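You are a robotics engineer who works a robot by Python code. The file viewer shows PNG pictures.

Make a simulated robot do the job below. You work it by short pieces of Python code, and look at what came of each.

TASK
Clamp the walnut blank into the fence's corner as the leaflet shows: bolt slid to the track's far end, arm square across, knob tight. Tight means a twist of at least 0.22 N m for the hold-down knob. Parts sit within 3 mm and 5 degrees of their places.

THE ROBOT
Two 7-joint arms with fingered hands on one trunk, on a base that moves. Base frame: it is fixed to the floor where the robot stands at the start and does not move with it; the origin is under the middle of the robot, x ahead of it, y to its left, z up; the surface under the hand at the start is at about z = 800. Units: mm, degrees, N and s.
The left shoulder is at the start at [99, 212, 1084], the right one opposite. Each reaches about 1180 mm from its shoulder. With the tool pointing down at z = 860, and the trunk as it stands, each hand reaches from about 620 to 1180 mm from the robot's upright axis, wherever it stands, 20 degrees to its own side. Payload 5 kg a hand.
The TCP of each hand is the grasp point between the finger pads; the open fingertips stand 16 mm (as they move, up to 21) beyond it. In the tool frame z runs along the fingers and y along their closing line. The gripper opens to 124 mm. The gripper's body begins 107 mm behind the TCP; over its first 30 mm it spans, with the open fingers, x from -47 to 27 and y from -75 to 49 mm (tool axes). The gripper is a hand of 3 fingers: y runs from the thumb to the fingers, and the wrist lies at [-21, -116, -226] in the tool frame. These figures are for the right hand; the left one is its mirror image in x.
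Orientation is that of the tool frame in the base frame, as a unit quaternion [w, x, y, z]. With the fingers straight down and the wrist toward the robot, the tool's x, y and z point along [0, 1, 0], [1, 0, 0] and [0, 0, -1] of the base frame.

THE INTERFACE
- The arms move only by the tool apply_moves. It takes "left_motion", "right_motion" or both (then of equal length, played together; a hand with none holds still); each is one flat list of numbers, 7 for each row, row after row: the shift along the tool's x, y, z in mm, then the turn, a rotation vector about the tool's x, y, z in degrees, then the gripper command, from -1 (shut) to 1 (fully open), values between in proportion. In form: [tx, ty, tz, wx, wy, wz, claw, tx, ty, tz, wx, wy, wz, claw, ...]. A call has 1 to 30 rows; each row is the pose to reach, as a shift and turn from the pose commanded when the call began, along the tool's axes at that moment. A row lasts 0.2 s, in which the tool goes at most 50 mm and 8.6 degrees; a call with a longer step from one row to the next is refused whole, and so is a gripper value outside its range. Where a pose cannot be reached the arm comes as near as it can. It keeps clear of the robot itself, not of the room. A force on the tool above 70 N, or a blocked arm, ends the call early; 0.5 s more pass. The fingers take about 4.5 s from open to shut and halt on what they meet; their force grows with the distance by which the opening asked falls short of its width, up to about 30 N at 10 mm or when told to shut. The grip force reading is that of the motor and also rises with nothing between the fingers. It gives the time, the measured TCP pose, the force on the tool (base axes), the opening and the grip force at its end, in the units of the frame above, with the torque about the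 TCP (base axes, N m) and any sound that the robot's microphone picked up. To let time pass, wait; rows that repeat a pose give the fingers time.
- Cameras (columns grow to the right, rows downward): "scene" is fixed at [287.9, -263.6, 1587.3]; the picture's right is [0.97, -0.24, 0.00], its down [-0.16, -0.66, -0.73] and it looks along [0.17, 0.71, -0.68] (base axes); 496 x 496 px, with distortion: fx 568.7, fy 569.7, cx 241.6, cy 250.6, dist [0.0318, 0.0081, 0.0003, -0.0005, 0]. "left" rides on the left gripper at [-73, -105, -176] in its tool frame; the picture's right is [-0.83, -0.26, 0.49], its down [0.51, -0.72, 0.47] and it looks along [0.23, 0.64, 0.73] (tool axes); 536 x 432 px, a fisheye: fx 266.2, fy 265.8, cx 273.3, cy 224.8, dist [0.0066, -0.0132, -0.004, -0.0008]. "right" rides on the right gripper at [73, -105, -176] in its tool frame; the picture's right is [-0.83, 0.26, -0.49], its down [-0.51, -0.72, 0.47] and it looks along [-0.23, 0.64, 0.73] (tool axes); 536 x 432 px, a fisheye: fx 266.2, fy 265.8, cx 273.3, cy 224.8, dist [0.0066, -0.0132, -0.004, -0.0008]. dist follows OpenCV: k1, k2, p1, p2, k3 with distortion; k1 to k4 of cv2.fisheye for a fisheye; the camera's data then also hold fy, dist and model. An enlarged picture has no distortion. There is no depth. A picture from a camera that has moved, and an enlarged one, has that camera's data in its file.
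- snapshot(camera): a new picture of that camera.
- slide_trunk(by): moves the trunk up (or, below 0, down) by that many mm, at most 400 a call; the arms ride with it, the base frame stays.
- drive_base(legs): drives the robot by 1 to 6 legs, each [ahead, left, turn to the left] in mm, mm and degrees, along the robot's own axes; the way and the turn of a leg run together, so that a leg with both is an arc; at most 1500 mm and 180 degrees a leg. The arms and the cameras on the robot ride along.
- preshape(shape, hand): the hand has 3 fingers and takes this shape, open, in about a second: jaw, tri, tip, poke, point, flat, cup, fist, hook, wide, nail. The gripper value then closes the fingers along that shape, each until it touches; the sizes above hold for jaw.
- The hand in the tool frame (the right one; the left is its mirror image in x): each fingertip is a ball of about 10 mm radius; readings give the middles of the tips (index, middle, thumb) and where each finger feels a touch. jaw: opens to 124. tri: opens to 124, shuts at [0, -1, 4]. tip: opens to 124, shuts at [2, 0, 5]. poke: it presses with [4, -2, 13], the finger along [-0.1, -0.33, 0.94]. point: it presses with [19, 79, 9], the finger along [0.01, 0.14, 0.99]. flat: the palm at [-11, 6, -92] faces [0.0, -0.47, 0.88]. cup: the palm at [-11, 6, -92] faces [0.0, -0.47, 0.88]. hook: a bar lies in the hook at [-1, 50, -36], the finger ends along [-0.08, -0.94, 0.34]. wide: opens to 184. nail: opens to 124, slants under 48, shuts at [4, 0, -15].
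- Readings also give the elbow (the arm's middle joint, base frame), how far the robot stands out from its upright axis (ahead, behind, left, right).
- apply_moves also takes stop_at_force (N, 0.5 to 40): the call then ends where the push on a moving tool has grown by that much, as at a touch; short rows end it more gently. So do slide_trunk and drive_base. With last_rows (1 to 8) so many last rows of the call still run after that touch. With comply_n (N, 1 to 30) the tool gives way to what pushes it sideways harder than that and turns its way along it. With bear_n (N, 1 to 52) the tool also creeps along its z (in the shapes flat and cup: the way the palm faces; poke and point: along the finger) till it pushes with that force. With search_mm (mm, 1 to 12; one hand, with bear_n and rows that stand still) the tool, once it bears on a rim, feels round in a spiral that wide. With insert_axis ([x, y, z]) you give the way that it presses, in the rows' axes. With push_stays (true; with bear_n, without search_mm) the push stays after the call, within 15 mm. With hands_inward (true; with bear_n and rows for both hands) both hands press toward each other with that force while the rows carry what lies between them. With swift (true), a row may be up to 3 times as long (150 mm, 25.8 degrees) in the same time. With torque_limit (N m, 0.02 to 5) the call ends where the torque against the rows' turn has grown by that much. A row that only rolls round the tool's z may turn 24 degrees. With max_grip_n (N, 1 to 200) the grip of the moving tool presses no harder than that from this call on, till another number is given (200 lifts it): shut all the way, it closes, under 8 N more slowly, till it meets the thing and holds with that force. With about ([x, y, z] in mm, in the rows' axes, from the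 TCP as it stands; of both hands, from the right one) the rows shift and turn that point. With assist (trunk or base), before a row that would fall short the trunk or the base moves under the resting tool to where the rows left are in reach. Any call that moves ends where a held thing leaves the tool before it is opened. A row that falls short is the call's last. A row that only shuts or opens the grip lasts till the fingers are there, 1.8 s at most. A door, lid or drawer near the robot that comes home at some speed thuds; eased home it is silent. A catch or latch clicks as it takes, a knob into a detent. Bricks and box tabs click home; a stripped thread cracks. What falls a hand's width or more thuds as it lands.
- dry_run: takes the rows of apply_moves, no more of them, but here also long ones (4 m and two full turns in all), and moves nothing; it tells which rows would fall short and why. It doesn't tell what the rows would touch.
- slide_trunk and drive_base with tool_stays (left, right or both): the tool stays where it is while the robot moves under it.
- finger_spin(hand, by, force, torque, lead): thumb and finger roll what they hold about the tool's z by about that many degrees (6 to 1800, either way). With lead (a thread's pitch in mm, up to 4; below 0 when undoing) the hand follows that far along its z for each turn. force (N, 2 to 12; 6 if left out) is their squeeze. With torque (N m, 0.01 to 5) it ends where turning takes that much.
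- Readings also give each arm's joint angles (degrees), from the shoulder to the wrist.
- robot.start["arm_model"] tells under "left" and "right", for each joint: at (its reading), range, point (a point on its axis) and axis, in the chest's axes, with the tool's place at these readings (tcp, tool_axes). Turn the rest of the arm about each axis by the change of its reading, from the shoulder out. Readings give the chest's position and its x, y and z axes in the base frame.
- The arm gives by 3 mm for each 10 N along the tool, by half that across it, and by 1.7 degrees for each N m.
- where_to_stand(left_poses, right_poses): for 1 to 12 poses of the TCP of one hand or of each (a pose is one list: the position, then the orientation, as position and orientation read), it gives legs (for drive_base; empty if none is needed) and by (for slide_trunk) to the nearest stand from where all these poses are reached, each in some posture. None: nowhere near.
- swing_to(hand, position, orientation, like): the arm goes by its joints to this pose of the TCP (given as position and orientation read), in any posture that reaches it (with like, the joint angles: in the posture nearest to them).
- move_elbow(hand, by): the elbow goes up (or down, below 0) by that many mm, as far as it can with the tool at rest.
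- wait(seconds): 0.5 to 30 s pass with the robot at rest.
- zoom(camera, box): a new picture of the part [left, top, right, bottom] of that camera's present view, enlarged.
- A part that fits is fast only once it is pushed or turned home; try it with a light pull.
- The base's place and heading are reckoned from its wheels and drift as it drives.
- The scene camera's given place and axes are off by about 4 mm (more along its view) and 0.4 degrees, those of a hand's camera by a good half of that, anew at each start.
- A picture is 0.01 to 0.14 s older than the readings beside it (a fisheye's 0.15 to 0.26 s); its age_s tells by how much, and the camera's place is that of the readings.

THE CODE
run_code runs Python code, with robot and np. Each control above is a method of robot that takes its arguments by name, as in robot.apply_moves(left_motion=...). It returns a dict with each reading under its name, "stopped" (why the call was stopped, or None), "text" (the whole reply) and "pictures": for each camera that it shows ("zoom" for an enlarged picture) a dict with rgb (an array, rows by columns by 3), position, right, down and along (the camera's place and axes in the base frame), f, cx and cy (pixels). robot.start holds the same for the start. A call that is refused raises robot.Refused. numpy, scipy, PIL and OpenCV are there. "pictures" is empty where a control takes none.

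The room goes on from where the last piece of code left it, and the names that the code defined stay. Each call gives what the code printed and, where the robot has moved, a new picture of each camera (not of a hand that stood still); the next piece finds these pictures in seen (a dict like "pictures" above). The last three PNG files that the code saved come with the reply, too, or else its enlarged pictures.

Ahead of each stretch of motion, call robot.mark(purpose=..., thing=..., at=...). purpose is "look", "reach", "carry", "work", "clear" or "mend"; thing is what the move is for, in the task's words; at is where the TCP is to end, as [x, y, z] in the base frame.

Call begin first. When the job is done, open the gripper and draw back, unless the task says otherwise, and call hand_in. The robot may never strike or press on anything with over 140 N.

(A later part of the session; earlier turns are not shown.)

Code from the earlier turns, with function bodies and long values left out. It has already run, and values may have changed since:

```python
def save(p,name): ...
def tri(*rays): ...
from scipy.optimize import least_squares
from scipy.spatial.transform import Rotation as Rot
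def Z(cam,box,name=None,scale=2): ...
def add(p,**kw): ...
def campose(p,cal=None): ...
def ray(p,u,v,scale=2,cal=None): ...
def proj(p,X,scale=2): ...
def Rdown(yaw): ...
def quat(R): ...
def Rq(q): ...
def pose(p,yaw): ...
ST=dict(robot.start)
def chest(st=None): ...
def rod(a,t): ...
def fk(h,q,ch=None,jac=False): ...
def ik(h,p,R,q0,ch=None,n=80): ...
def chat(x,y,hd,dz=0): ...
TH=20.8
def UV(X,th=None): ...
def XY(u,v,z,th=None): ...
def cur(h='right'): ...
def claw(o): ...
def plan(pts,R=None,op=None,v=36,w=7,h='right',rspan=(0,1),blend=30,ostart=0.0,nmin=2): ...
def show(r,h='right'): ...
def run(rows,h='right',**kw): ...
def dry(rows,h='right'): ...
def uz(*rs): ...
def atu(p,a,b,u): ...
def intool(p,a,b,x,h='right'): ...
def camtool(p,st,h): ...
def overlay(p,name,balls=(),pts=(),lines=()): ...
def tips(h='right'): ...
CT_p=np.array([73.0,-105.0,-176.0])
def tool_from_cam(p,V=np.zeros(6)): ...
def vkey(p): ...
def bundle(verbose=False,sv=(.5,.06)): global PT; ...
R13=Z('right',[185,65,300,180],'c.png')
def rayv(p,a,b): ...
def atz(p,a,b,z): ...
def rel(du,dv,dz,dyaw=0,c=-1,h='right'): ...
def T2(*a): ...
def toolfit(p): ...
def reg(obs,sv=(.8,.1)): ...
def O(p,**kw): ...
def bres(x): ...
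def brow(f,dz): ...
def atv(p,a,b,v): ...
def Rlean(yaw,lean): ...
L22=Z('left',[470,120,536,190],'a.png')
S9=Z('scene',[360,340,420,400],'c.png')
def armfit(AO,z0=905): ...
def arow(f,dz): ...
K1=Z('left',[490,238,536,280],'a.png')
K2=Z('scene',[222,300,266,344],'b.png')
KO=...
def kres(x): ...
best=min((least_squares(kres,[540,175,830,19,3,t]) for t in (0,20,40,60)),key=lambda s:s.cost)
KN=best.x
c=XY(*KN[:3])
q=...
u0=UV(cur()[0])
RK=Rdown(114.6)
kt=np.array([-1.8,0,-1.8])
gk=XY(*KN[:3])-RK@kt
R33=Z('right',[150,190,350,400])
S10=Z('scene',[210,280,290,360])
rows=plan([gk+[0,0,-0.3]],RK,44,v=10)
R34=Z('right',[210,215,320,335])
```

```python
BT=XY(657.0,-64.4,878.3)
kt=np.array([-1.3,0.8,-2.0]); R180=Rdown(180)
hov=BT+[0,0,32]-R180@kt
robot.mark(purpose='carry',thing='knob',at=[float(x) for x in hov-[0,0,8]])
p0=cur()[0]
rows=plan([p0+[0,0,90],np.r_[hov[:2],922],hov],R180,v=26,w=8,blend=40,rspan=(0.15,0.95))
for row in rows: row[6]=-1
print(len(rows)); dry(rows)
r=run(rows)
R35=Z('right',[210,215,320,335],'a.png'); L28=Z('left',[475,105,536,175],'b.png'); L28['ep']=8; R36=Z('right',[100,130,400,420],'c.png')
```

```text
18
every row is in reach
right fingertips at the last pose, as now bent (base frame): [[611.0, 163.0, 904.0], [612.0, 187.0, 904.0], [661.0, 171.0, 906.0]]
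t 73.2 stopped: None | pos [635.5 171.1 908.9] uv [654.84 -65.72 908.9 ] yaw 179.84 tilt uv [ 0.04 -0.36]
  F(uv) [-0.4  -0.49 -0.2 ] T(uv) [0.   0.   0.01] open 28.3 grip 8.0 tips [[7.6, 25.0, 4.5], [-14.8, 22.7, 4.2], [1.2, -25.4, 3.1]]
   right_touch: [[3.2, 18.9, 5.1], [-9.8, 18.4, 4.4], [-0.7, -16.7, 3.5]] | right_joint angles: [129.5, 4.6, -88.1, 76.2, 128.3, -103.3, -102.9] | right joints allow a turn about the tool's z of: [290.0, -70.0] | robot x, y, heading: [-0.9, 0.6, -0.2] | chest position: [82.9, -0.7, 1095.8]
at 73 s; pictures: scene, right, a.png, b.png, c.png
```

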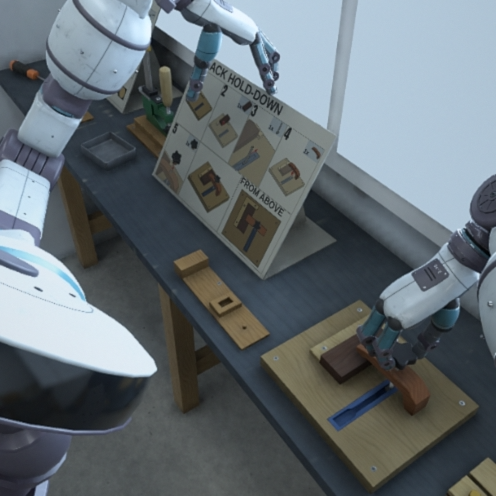

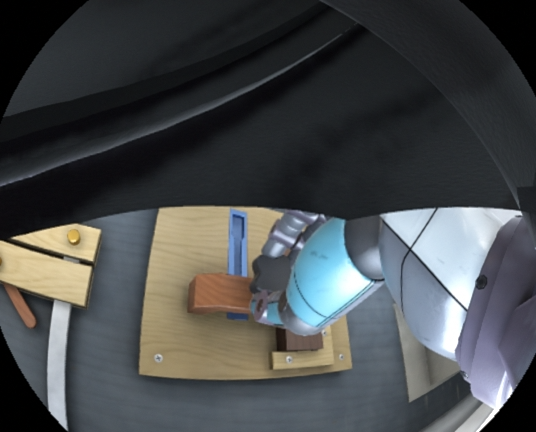

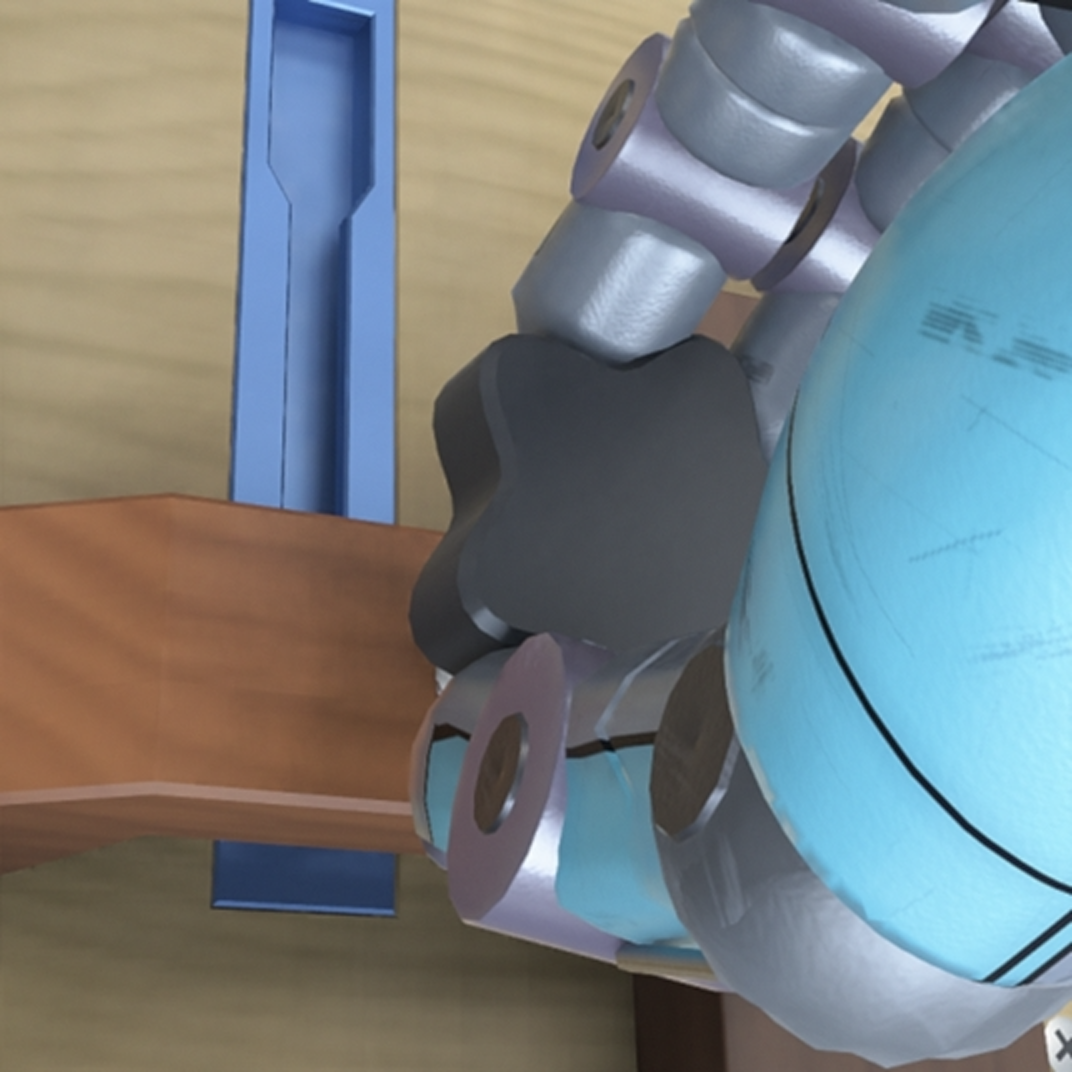

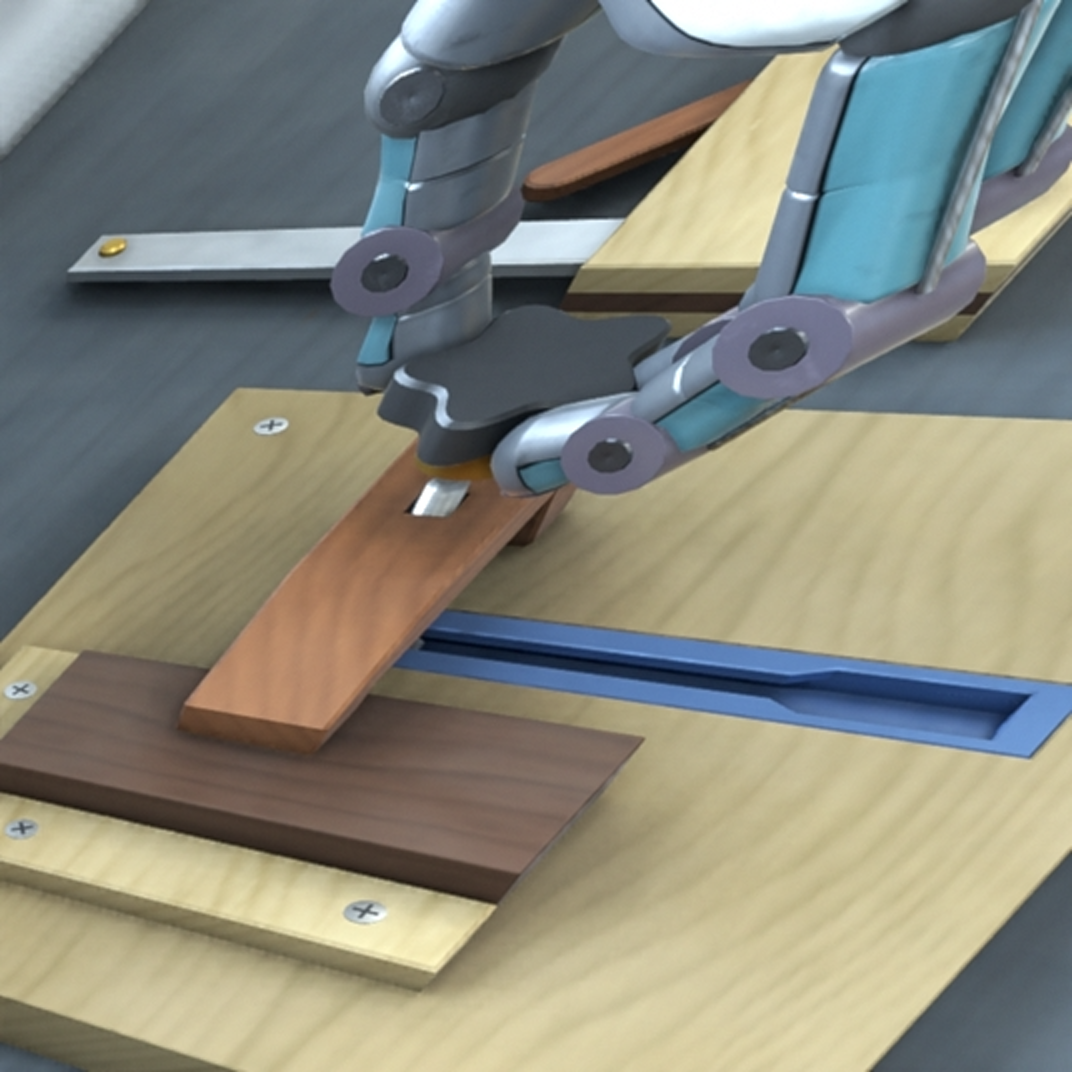

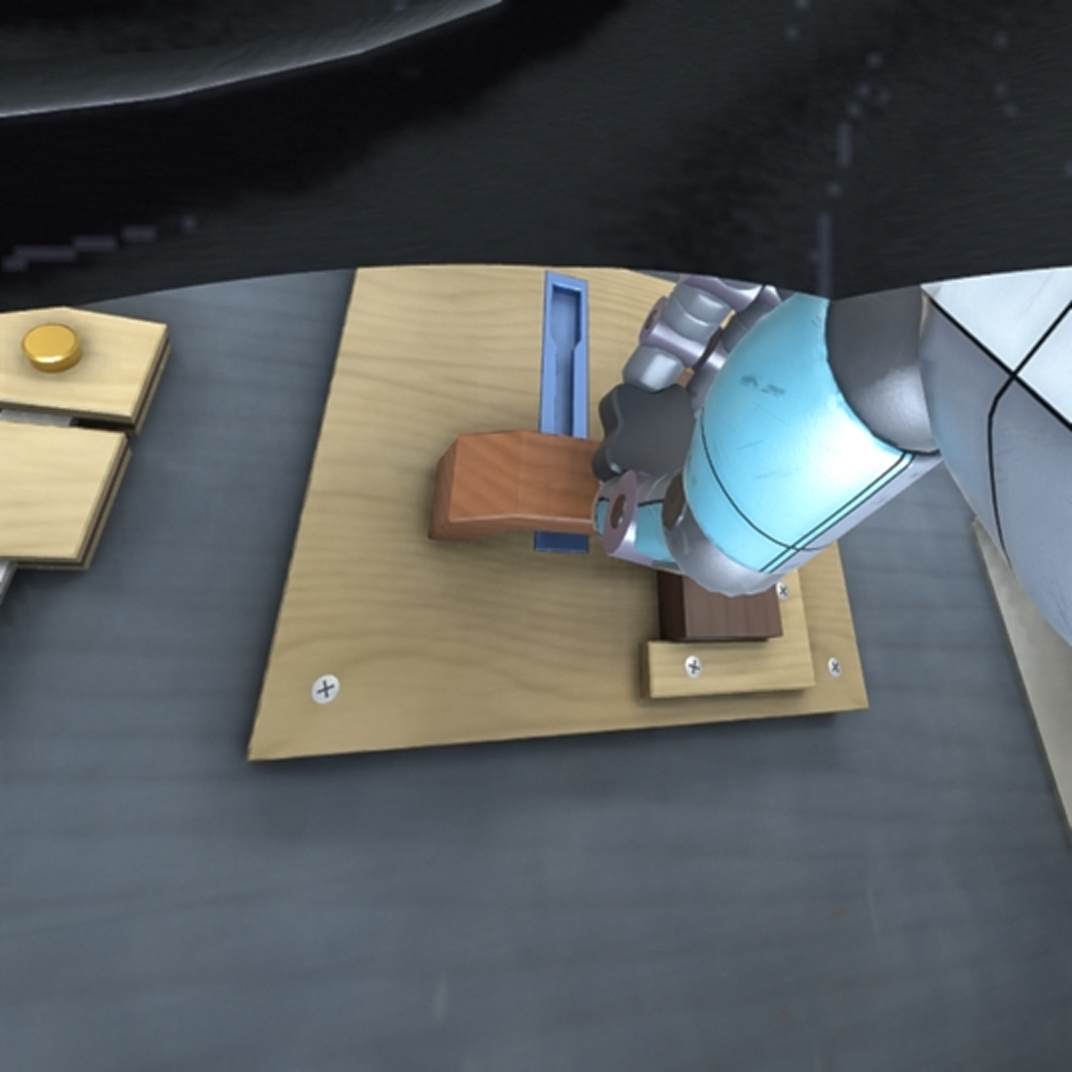

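```python
o1=O(R36,scrFR=(325,689),f3=(694,666),scrFL=(835,667),tNR=(546,271),tNL=(588,279))+O(R35,tFR=(212,909),tFL=(397,917)); reg(o1)
o2=O(L28,scrFR=(270,425),f3=(20,690),f1=(21,829),f2=(364,912),tNL=(1030,757)); reg(o2)
L29=Z('left',[497,121,527,151],'a.png'); L29['ep']=8; S12=Z('scene',[368,320,432,384],'b.png')
```

```text
reg right [-0.17 -0.27  0.44 -0.06 -0.   -0.03] res [0.24 0.25 0.21 0.51 0.89 0.49 0.53]
reg left [ 0.69 -0.42 -0.15 -0.02  0.    0.03] res [0.26 0.09 0.22 0.21 0.15]
at 73 s; pictures: a.png, b.png
```

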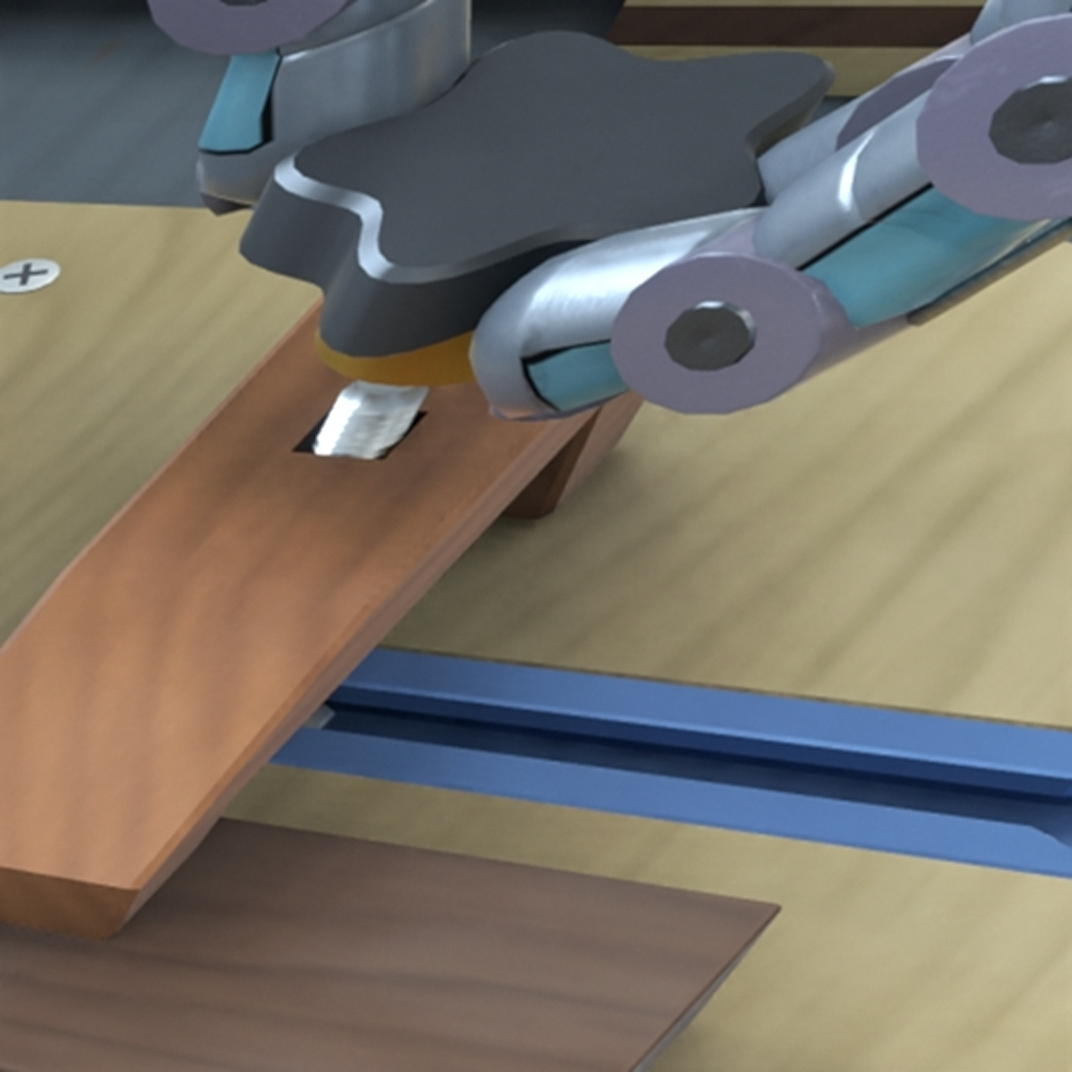

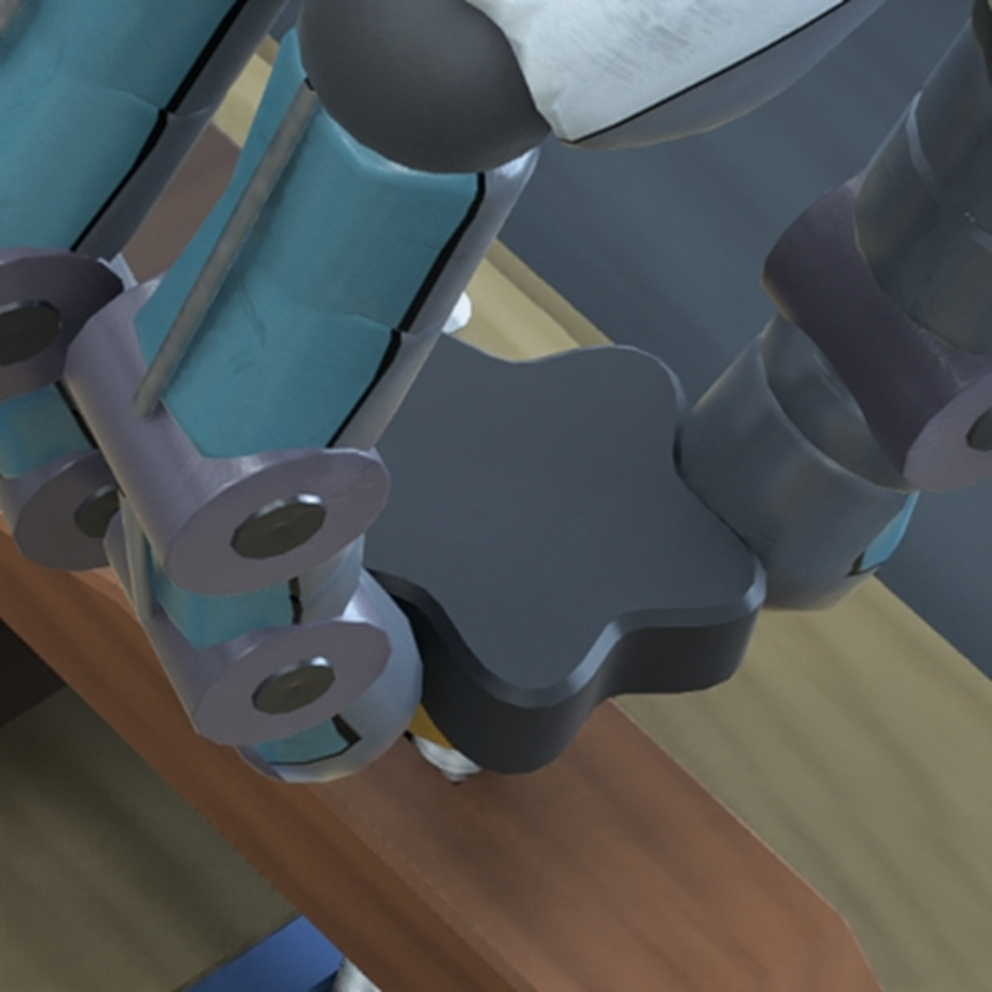

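```python
def knobfit(top,hub=(),x0=None,tiltsig=3):
    def res(x):
        c=XY(*x[:3]); Rb=Rot.from_rotvec(np.radians(XY(x[3],x[4],0))).as_matrix()@Rot.from_euler('z',TH,degrees=True).as_matrix(); r=[]
        for lst,z in ((top,0),(hub,-25.9)):
            for p,uv in lst:
                o,d=rayv(p,*uv); o=Rb.T@(o-c); d=Rb.T@d; q=o+d*(z-o[2])/d[2]
                r.append((np.hypot(q[0],q[1])-(KN[3]+KN[4]*np.cos(5*(np.arctan2(q[1],q[0])-np.radians(x[5]))) if z==0 else 11.6))/0.3)
        return np.r_[r,x[3:5]/tiltsig]
    b=min((least_squares(res,list(x0)+[0,0,t],loss='soft_l1') for t in (0,18,36,54)),key=lambda s:s.cost); x=b.x
    Rb=Rot.from_rotvec(np.radians(XY(x[3],x[4],0))).as_matrix()
    print('knob top',x[:3],'tilt',x[3:5],'phase',x[5]%72,'cost',round(b.cost,1),'hub bottom',UV(XY(*x[:3])+Rb@[0,0,-25.9])); return x
def PL(p,*uv): return [(p,a) for a in uv]
top=PL(L29,(565,33),(660,60),(790,53),(822,72),(747,140),(560,226),(430,268),(381,250),(382,208),(297,163),(330,135),(500,45))+PL(S12,(520,362),(620,346),(670,385),(752,570),(738,602),(625,615),(535,688),(495,672),(425,585))+PL(R35,(530,336),(625,365),(700,336),(745,385),(497,370),(513,470),(474,570),(500,618))
hub=PL(L29,(316,345),(350,377),(410,387),(470,382))+PL(S12,(415,731),(445,747))
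kx=knobfit(top,hub,[656,-65,911])
p1,R1_=toolfit(R35); print(UV(p1),'knob in tool',R1_.T@(XY(*kx[:3])-p1))
overlay(L29,'a.png',pts=[BT,BT-[0,0,7.3]]); overlay(S12,'b.png',pts=[BT,BT-[0,0,7.3]]); print(T2((S9,637,400),(L22,527,340)))
```

```text
knob top [653.67 -64.7  912.22] tilt [-0.21 -1.07] phase 10.468637809141068 cost 17.3 hub bottom [654.16 -64.79 886.33]
[654.15 -66.08 909.6 ] knob in tool [-1.12  0.93 -2.63]
(array([657.11, -64.38, 878.26]), [0.26, 0.26])
at 73 s; pictures: a.png, b.png
```

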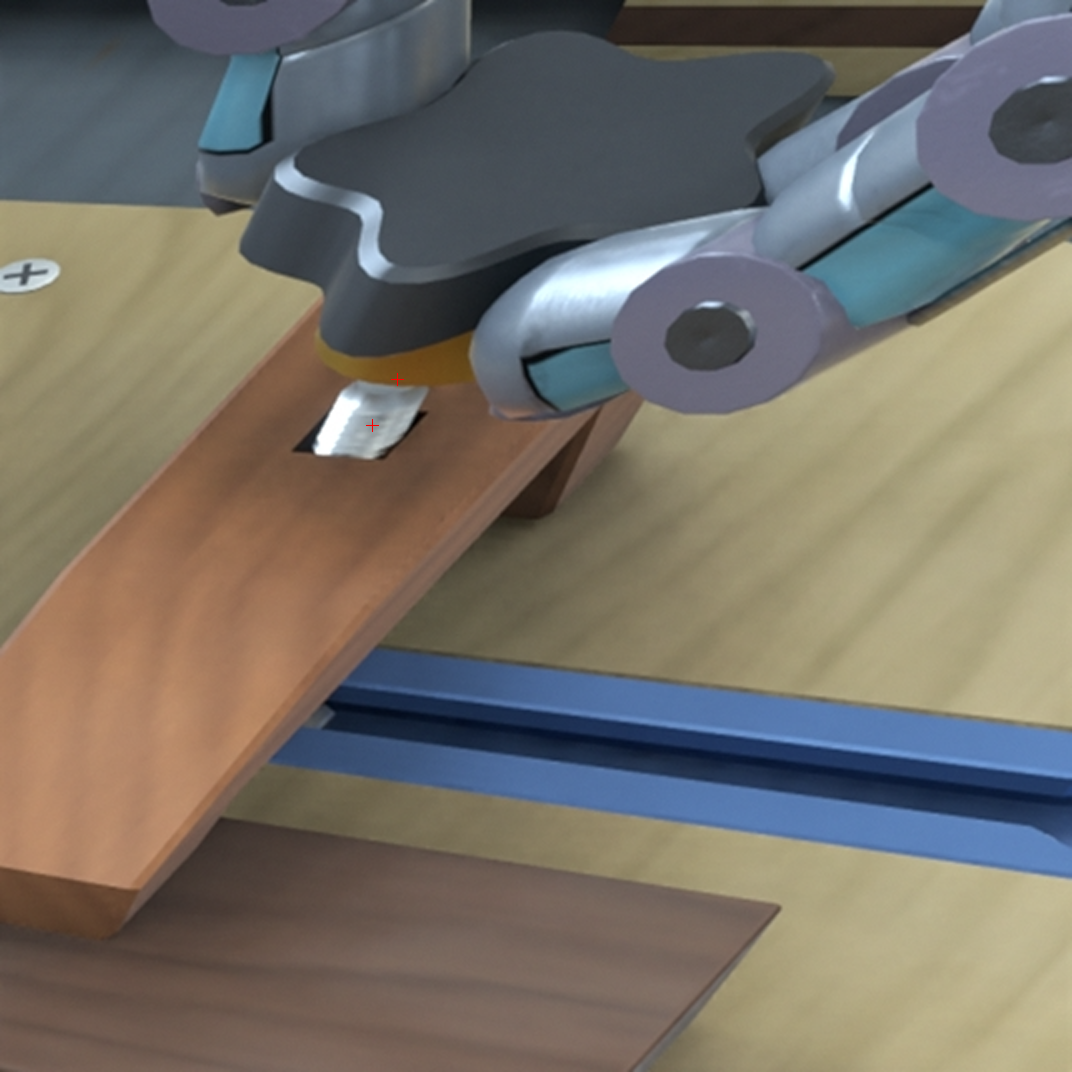

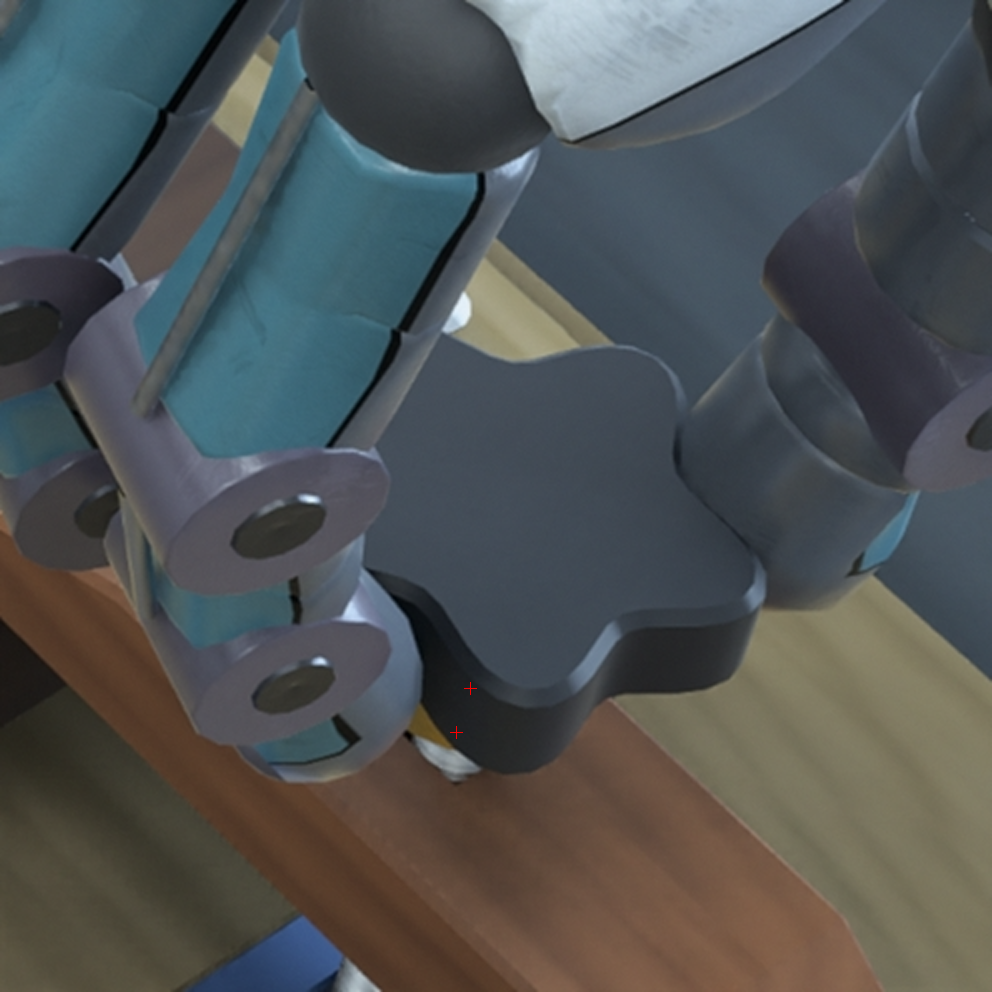

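```python
ab=R1_.T@(XY(654.16,-64.79,886.33)-p1); rv=R1_.T@XY(0.2,0.6,0); print(ab)
def krow(f,dz): return list(R1_.T@XY(2.9*f,0.4*f,dz))+list(rv*f)+[-1]
rows=[krow(.5,-2),krow(1,-4.5)]+[krow(1,-z) for z in (6.5,8,9,10,11,12,13,14)]
r=run(rows,about=[float(a) for a in ab],stop_at_force=3)
L30=Z('left',[497,121,527,151],'a.png'); L30['ep']=8; S13=Z('scene',[368,320,432,384],'b.png'); R37=Z('right',[210,215,320,335],'c.png')
```

```text
[-1.31  0.53 23.26]
t 75.5 stopped: stopped in row 9 (right hand): the force on the tool changed by as much as was asked; the commanded pose now lies on the row's line, as far along as the tool got | pos [638.8 172.3 898.4] uv [658.35 -65.77 898.4 ] yaw 179.84 tilt uv [-0.45  0.17]
  F(uv) [0.93 0.18 0.7 ] T(uv) [-0.04  0.    0.01] open 28.3 grip 10.2 tips [[8.1, 23.6, 4.9], [-14.8, 22.7, 4.2], [1.2, -24.6, 4.3]]
   right_touch: [[3.4, 18.0, 5.0], [-9.9, 18.2, 4.6], [0.0, -17.1, 3.4]] | right_joint angles: [128.4, 4.3, -88.0, 75.1, 127.8, -103.6, -103.6] | right joints allow a turn about the tool's z of: [290.0, -70.0] | robot x, y, heading: [-0.9, 0.6, -0.2] | chest position: [82.6, -0.9, 1095.8] | stopped in row 9 (right hand): the force on the tool changed by as much as was asked; the commanded pose now lies on the row's line, as far along as the tool got
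at 76 s; pictures: scene, right, a.png, b.png, c.png
```

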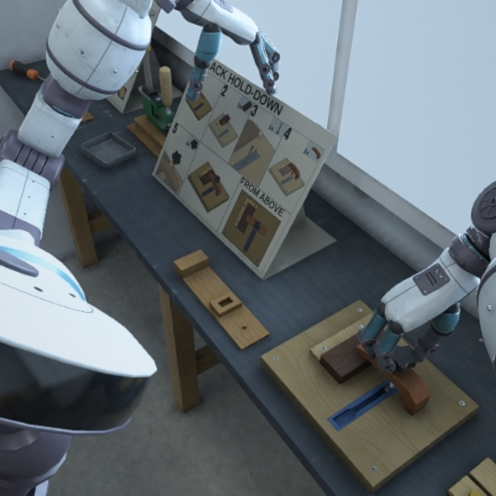

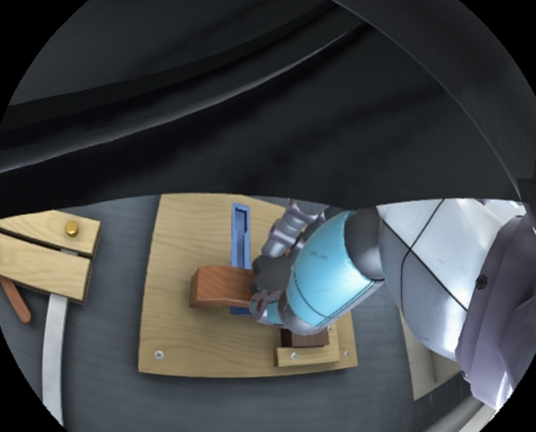

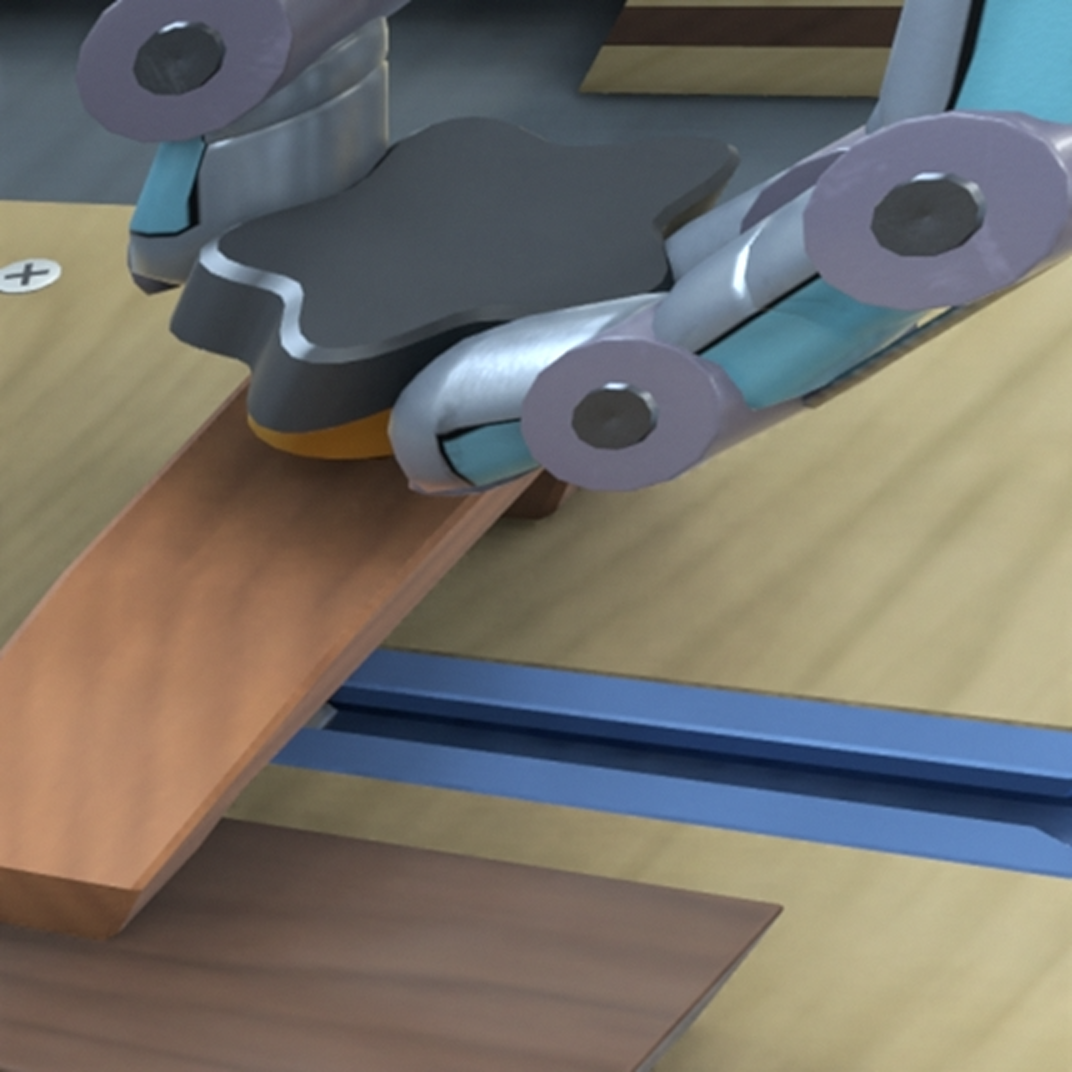

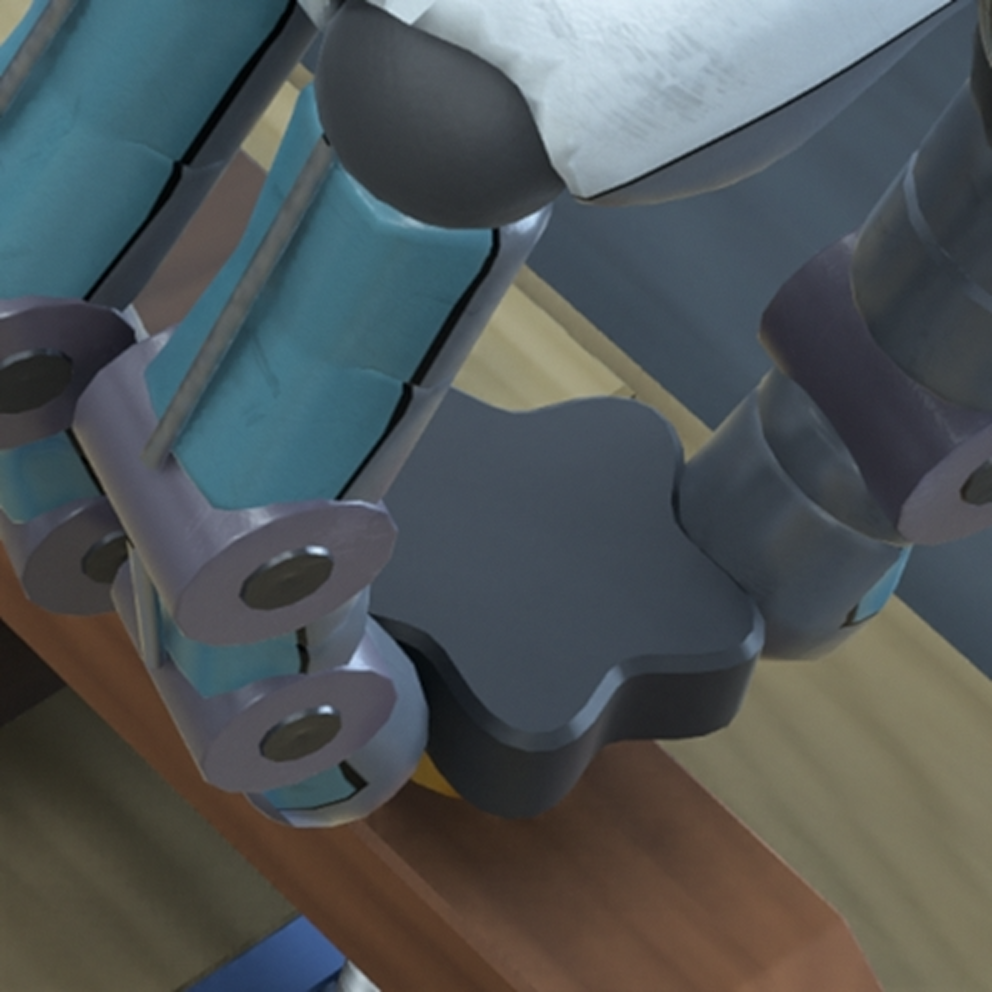

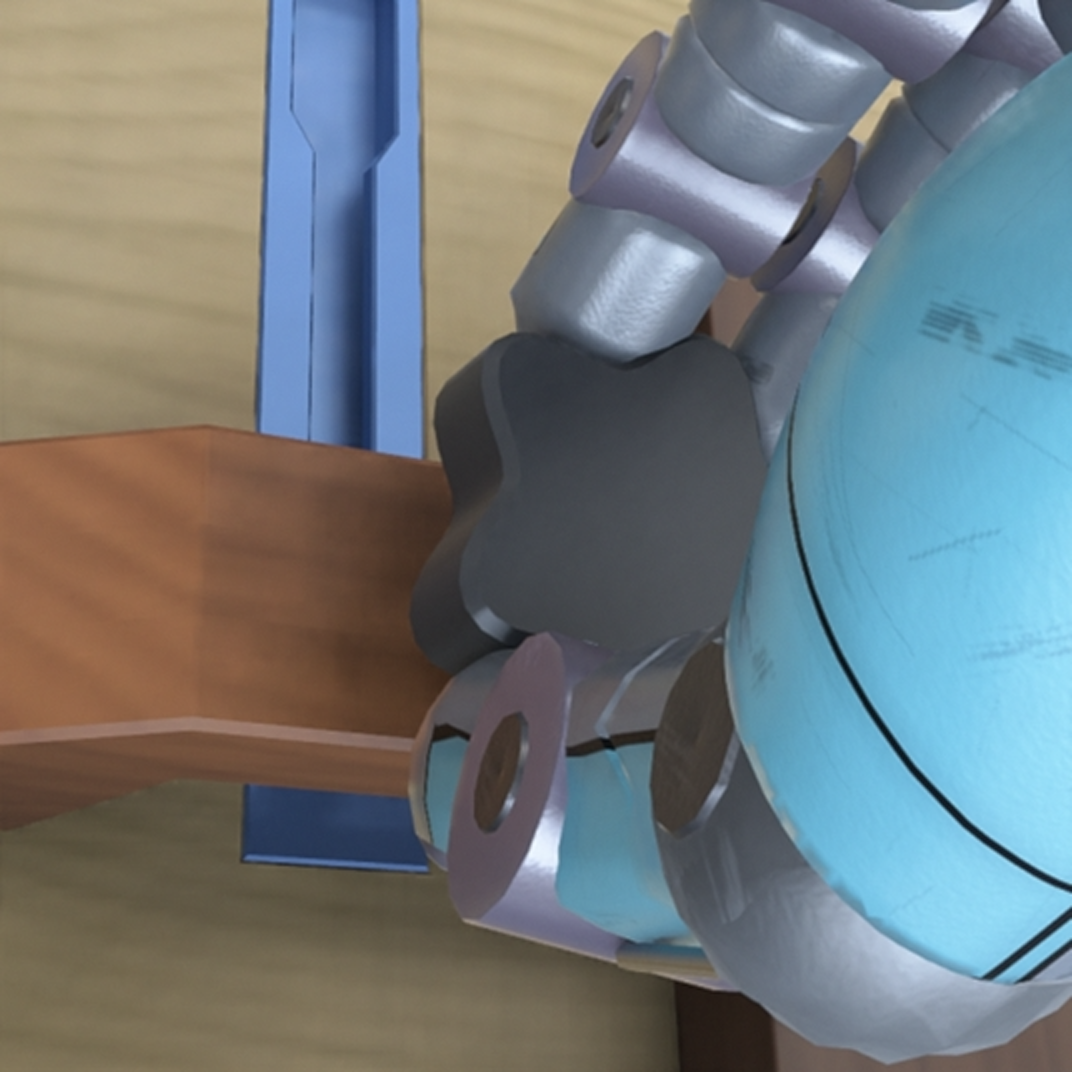

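```python
robot.mark(purpose='work',thing='knob',at=[float(x) for x in XY(657.5,-65,894)])
KA=[-1.2,0.7,5.0]
def turnrows(total,step,c):
    n=int(np.ceil(abs(total)/step))+2; sp=np.ones(n); sp[0]=sp[-1]=0.33; sp[1]=sp[-2]=0.7; f=np.cumsum(sp)/sp.sum()
    return [[0,0,0,0,0,total*x,c] for x in f]
rows=turnrows(216,12,-1); dry(rows)
r=run(rows,about=KA,bear_n=3,torque_limit=0.15)
L31=Z('left',[490,115,534,160],'a.png'); L31['ep']=9; R38=Z('right',[170,200,330,370],'c.png')
```

```text
every row is in reach
right fingertips at the last pose, as now bent (base frame): [[663.0, 165.0, 894.0], [649.0, 147.0, 894.0], [619.0, 188.0, 895.0]]
t 80.0 stopped: None | pos [639.1 175.2 898. ] uv [659.66 -63.17 898.  ] yaw -36.10 tilt uv [-0.28  0.43]
  F(uv) [-1.33  0.72  3.  ] T(uv) [0.02 0.   0.06] open 28.4 grip 12.5 tips [[8.1, 23.6, 4.9], [-14.8, 22.7, 4.2], [1.2, -24.6, 4.3]]
   right_touch: [[4.0, 18.5, 4.5], [-9.8, 18.3, 5.5], [-0.7, -16.2, 4.4]] | right_joint angles: [139.9, 4.4, -97.7, 105.1, 75.7, -106.0, 133.4] | right joints allow a turn about the tool's z of: [50.0, -290.0] | robot x, y, heading: [-0.9, 0.6, -0.2] | chest position: [82.5, -1.0, 1095.8]
at 80 s; pictures: scene, right, a.png, c.png
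```

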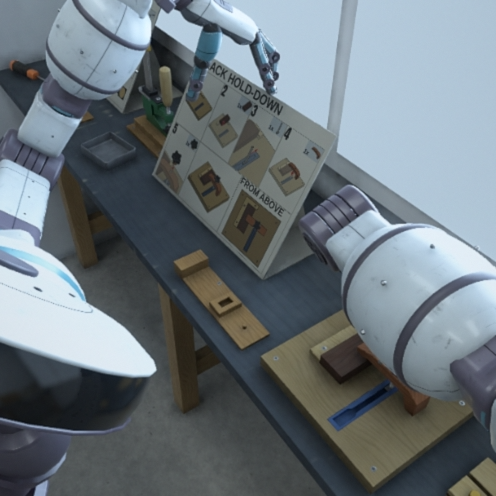

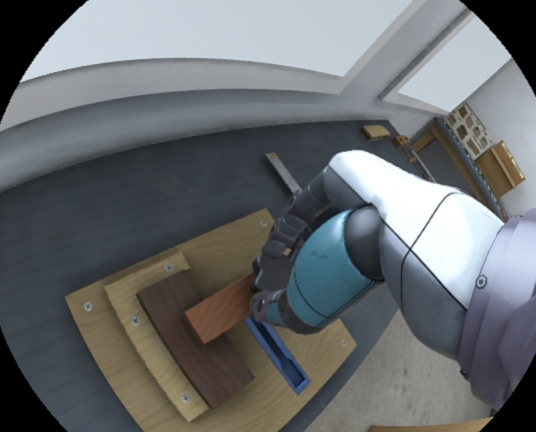

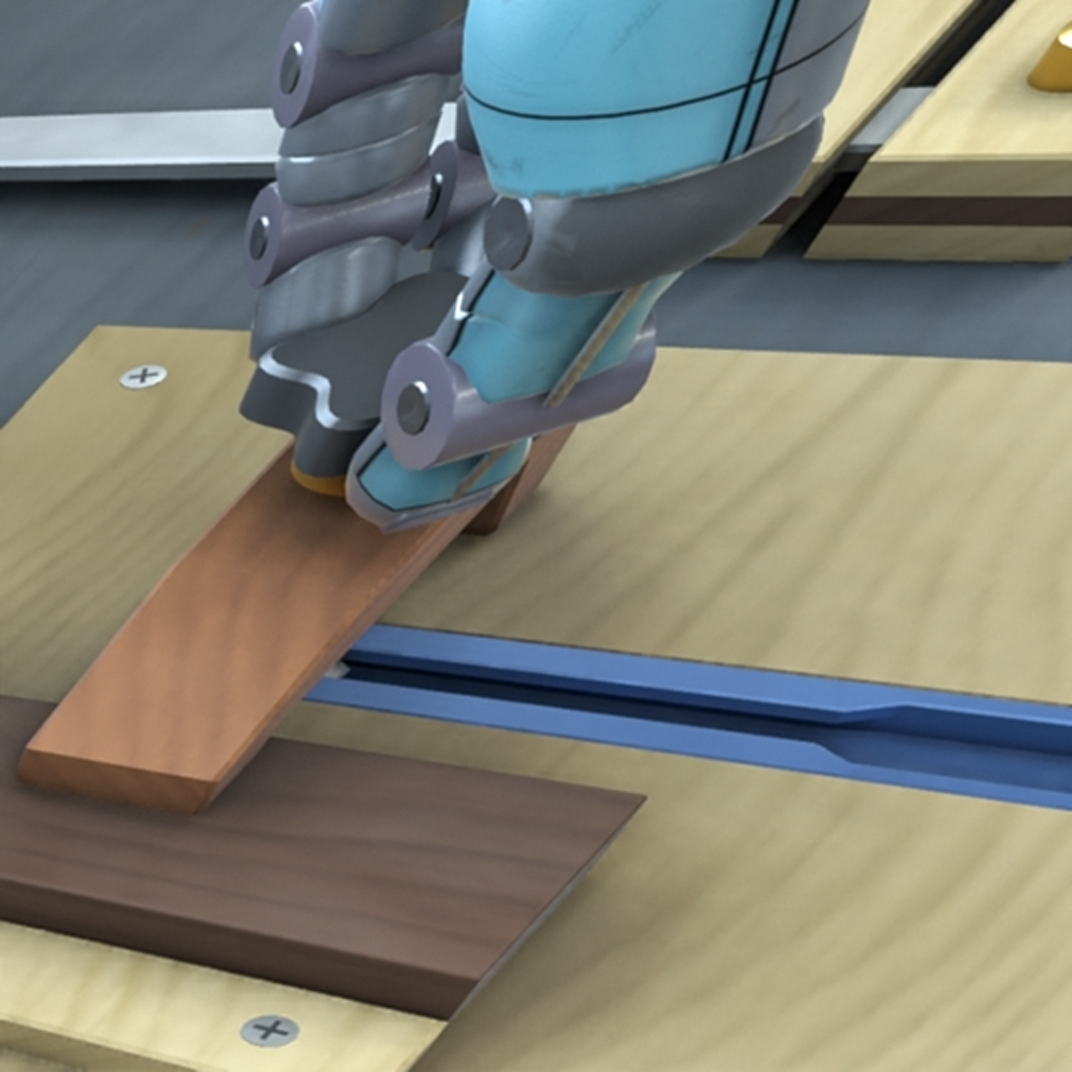

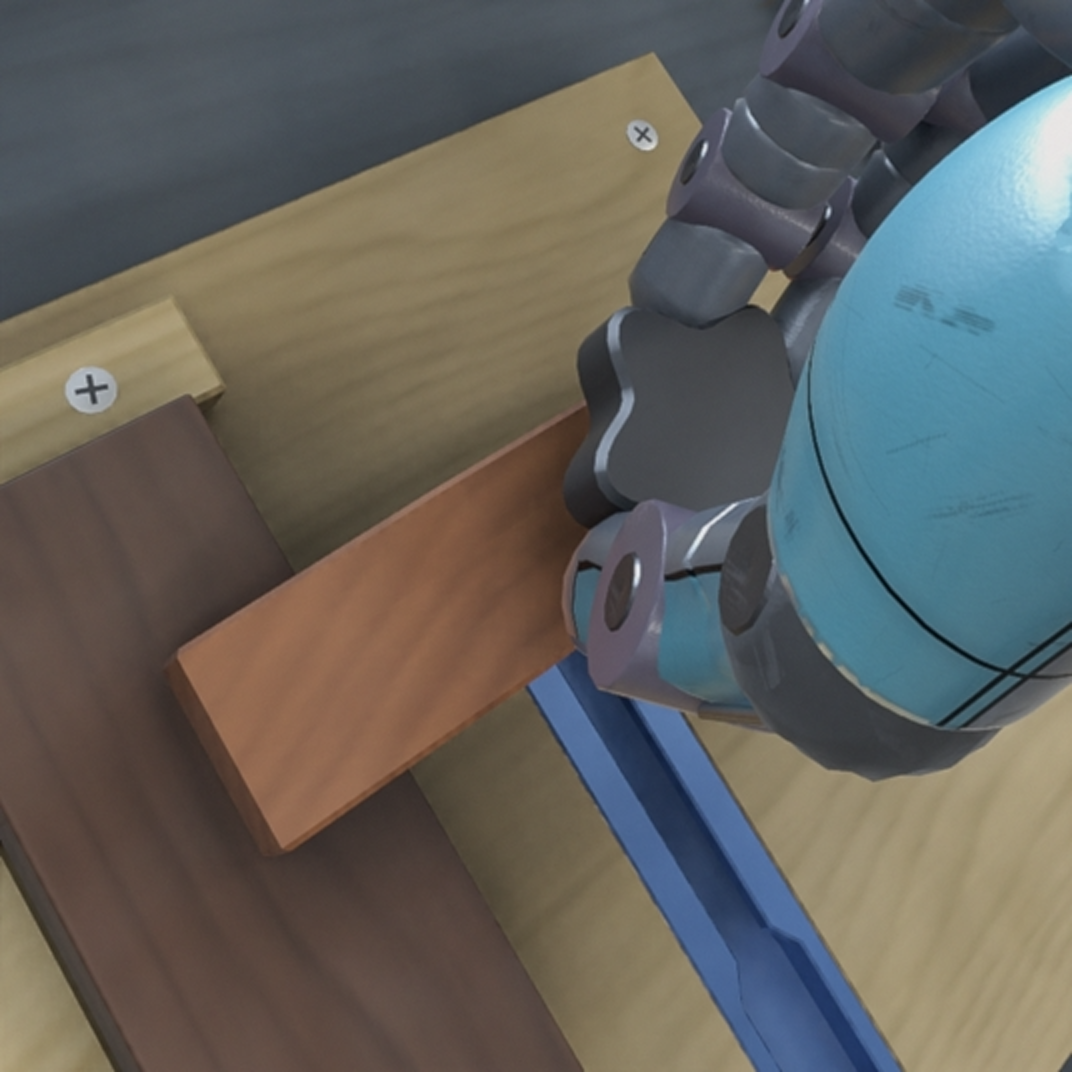

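```python
reg(O(L31,scrFR=(143,377),f2=(270,1031)))
reg(O(R38,scrFR=(642,135),f3=(91,390),bFR=(654,53)))
kx0=knobfit(PL(L30,(480,118),(570,146),(700,138),(727,157),(656,220),(480,307),(350,349),(301,330),(302,290),(218,247),(250,220),(415,132))+PL(S13,(520,411),(620,397),(667,435),(750,620),(735,650),(622,660),(535,733),(497,716),(428,630)),PL(L30,(250,428),(290,453),(340,459),(390,455))+PL(S13,(418,783),(455,797)),[657,-64,901])
kx1=knobfit(PL(L31,(272,355),(331,385),(331,412),(360,422),(440,270),(300,335))+PL(R38,(645,308),(700,328),(752,305),(780,340),(622,330),(634,400),(607,465),(622,497)),PL(L31,(293,472),(315,492),(342,497)),[657,-64,901],1)
for q in ([128.4,4.3,-88.0,75.1,127.8,-103.6,-103.6],ik('right',XY(657,-64,898),Rdown(166),[126,7,-86,79,125,-96,-90],n=9)[0],ST['right_joint angles']):
    P_,R_,pts=fk('right',q); c=P_+R_@CT_p; a=pts[5]-pts[4]; a/=np.linalg.norm(a); print(np.linalg.norm(np.cross(c-pts[5],a)),(c-pts[5])@a)
```

```text
reg left [-0.01  0.22 -0.08 -0.05 -0.02 -0.01] res [0.09 0.11]
reg right [-0.55 -0.03 -0.06  0.08 -0.09 -0.08] res [0.06 0.26 0.24]
knob top [657.03 -64.14 901.38] tilt [-0.15  0.11] phase 11.183597015821222 cost 15.7 hub bottom [656.98 -64.21 875.48]
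knob top [658.14 -65.79 900.3 ] tilt [-0.29  0.01] phase 12.753957637926373 cost 7.6 hub bottom [658.13 -65.92 874.4 ]
49.246557195296184 -95.18124139414934
42.25635599196782 -98.48124010186854
83.4889279031106 67.21476460165825
at 80 s; pictures: none, as the robot has not moved
```

```python
def back(du=0,dv=0,dz=0,ang=144):
    c=claw(54); sh=np.array(rel(du,dv,dz)[:3])
    rows=[[0,0,0,0,0,0,c]]*4+[list(sh*(-x[5]/ang))+x[3:] for x in turnrows(-ang,21,c)]
    return run(rows,about=KA)
r=back(-0.7,1.0,0.3)
L32=Z('left',[490,115,534,160],'a.png'); L32['ep']=10; R39=Z('right',[170,200,330,370],'c.png'); S14=Z('scene',[368,320,432,384],'b.png')
```

```text
t 84.5 stopped: None | pos [638.6 173.7 895.5] uv [658.66 -64.39 895.5 ] yaw 108.06 tilt uv [-0.4   0.32]
  F(uv) [0.54 0.01 0.1 ] T(uv) [ 0.01  0.03 -0.01] open 52.6 grip 0.1 tips [[9.1, 36.4, 5.1], [-15.9, 37.7, 4.8], [-0.5, -37.7, 3.6]]
   right_joint angles: [127.4, 21.3, -87.3, 97.7, 112.9, -61.8, -36.2] | right joints allow a turn about the tool's z of: [220.0, -140.0] | robot x, y, heading: [-0.9, 0.6, -0.2] | chest position: [83.2, -0.2, 1097.2]
at 84 s; pictures: scene, right, a.png, c.png, b.png
```

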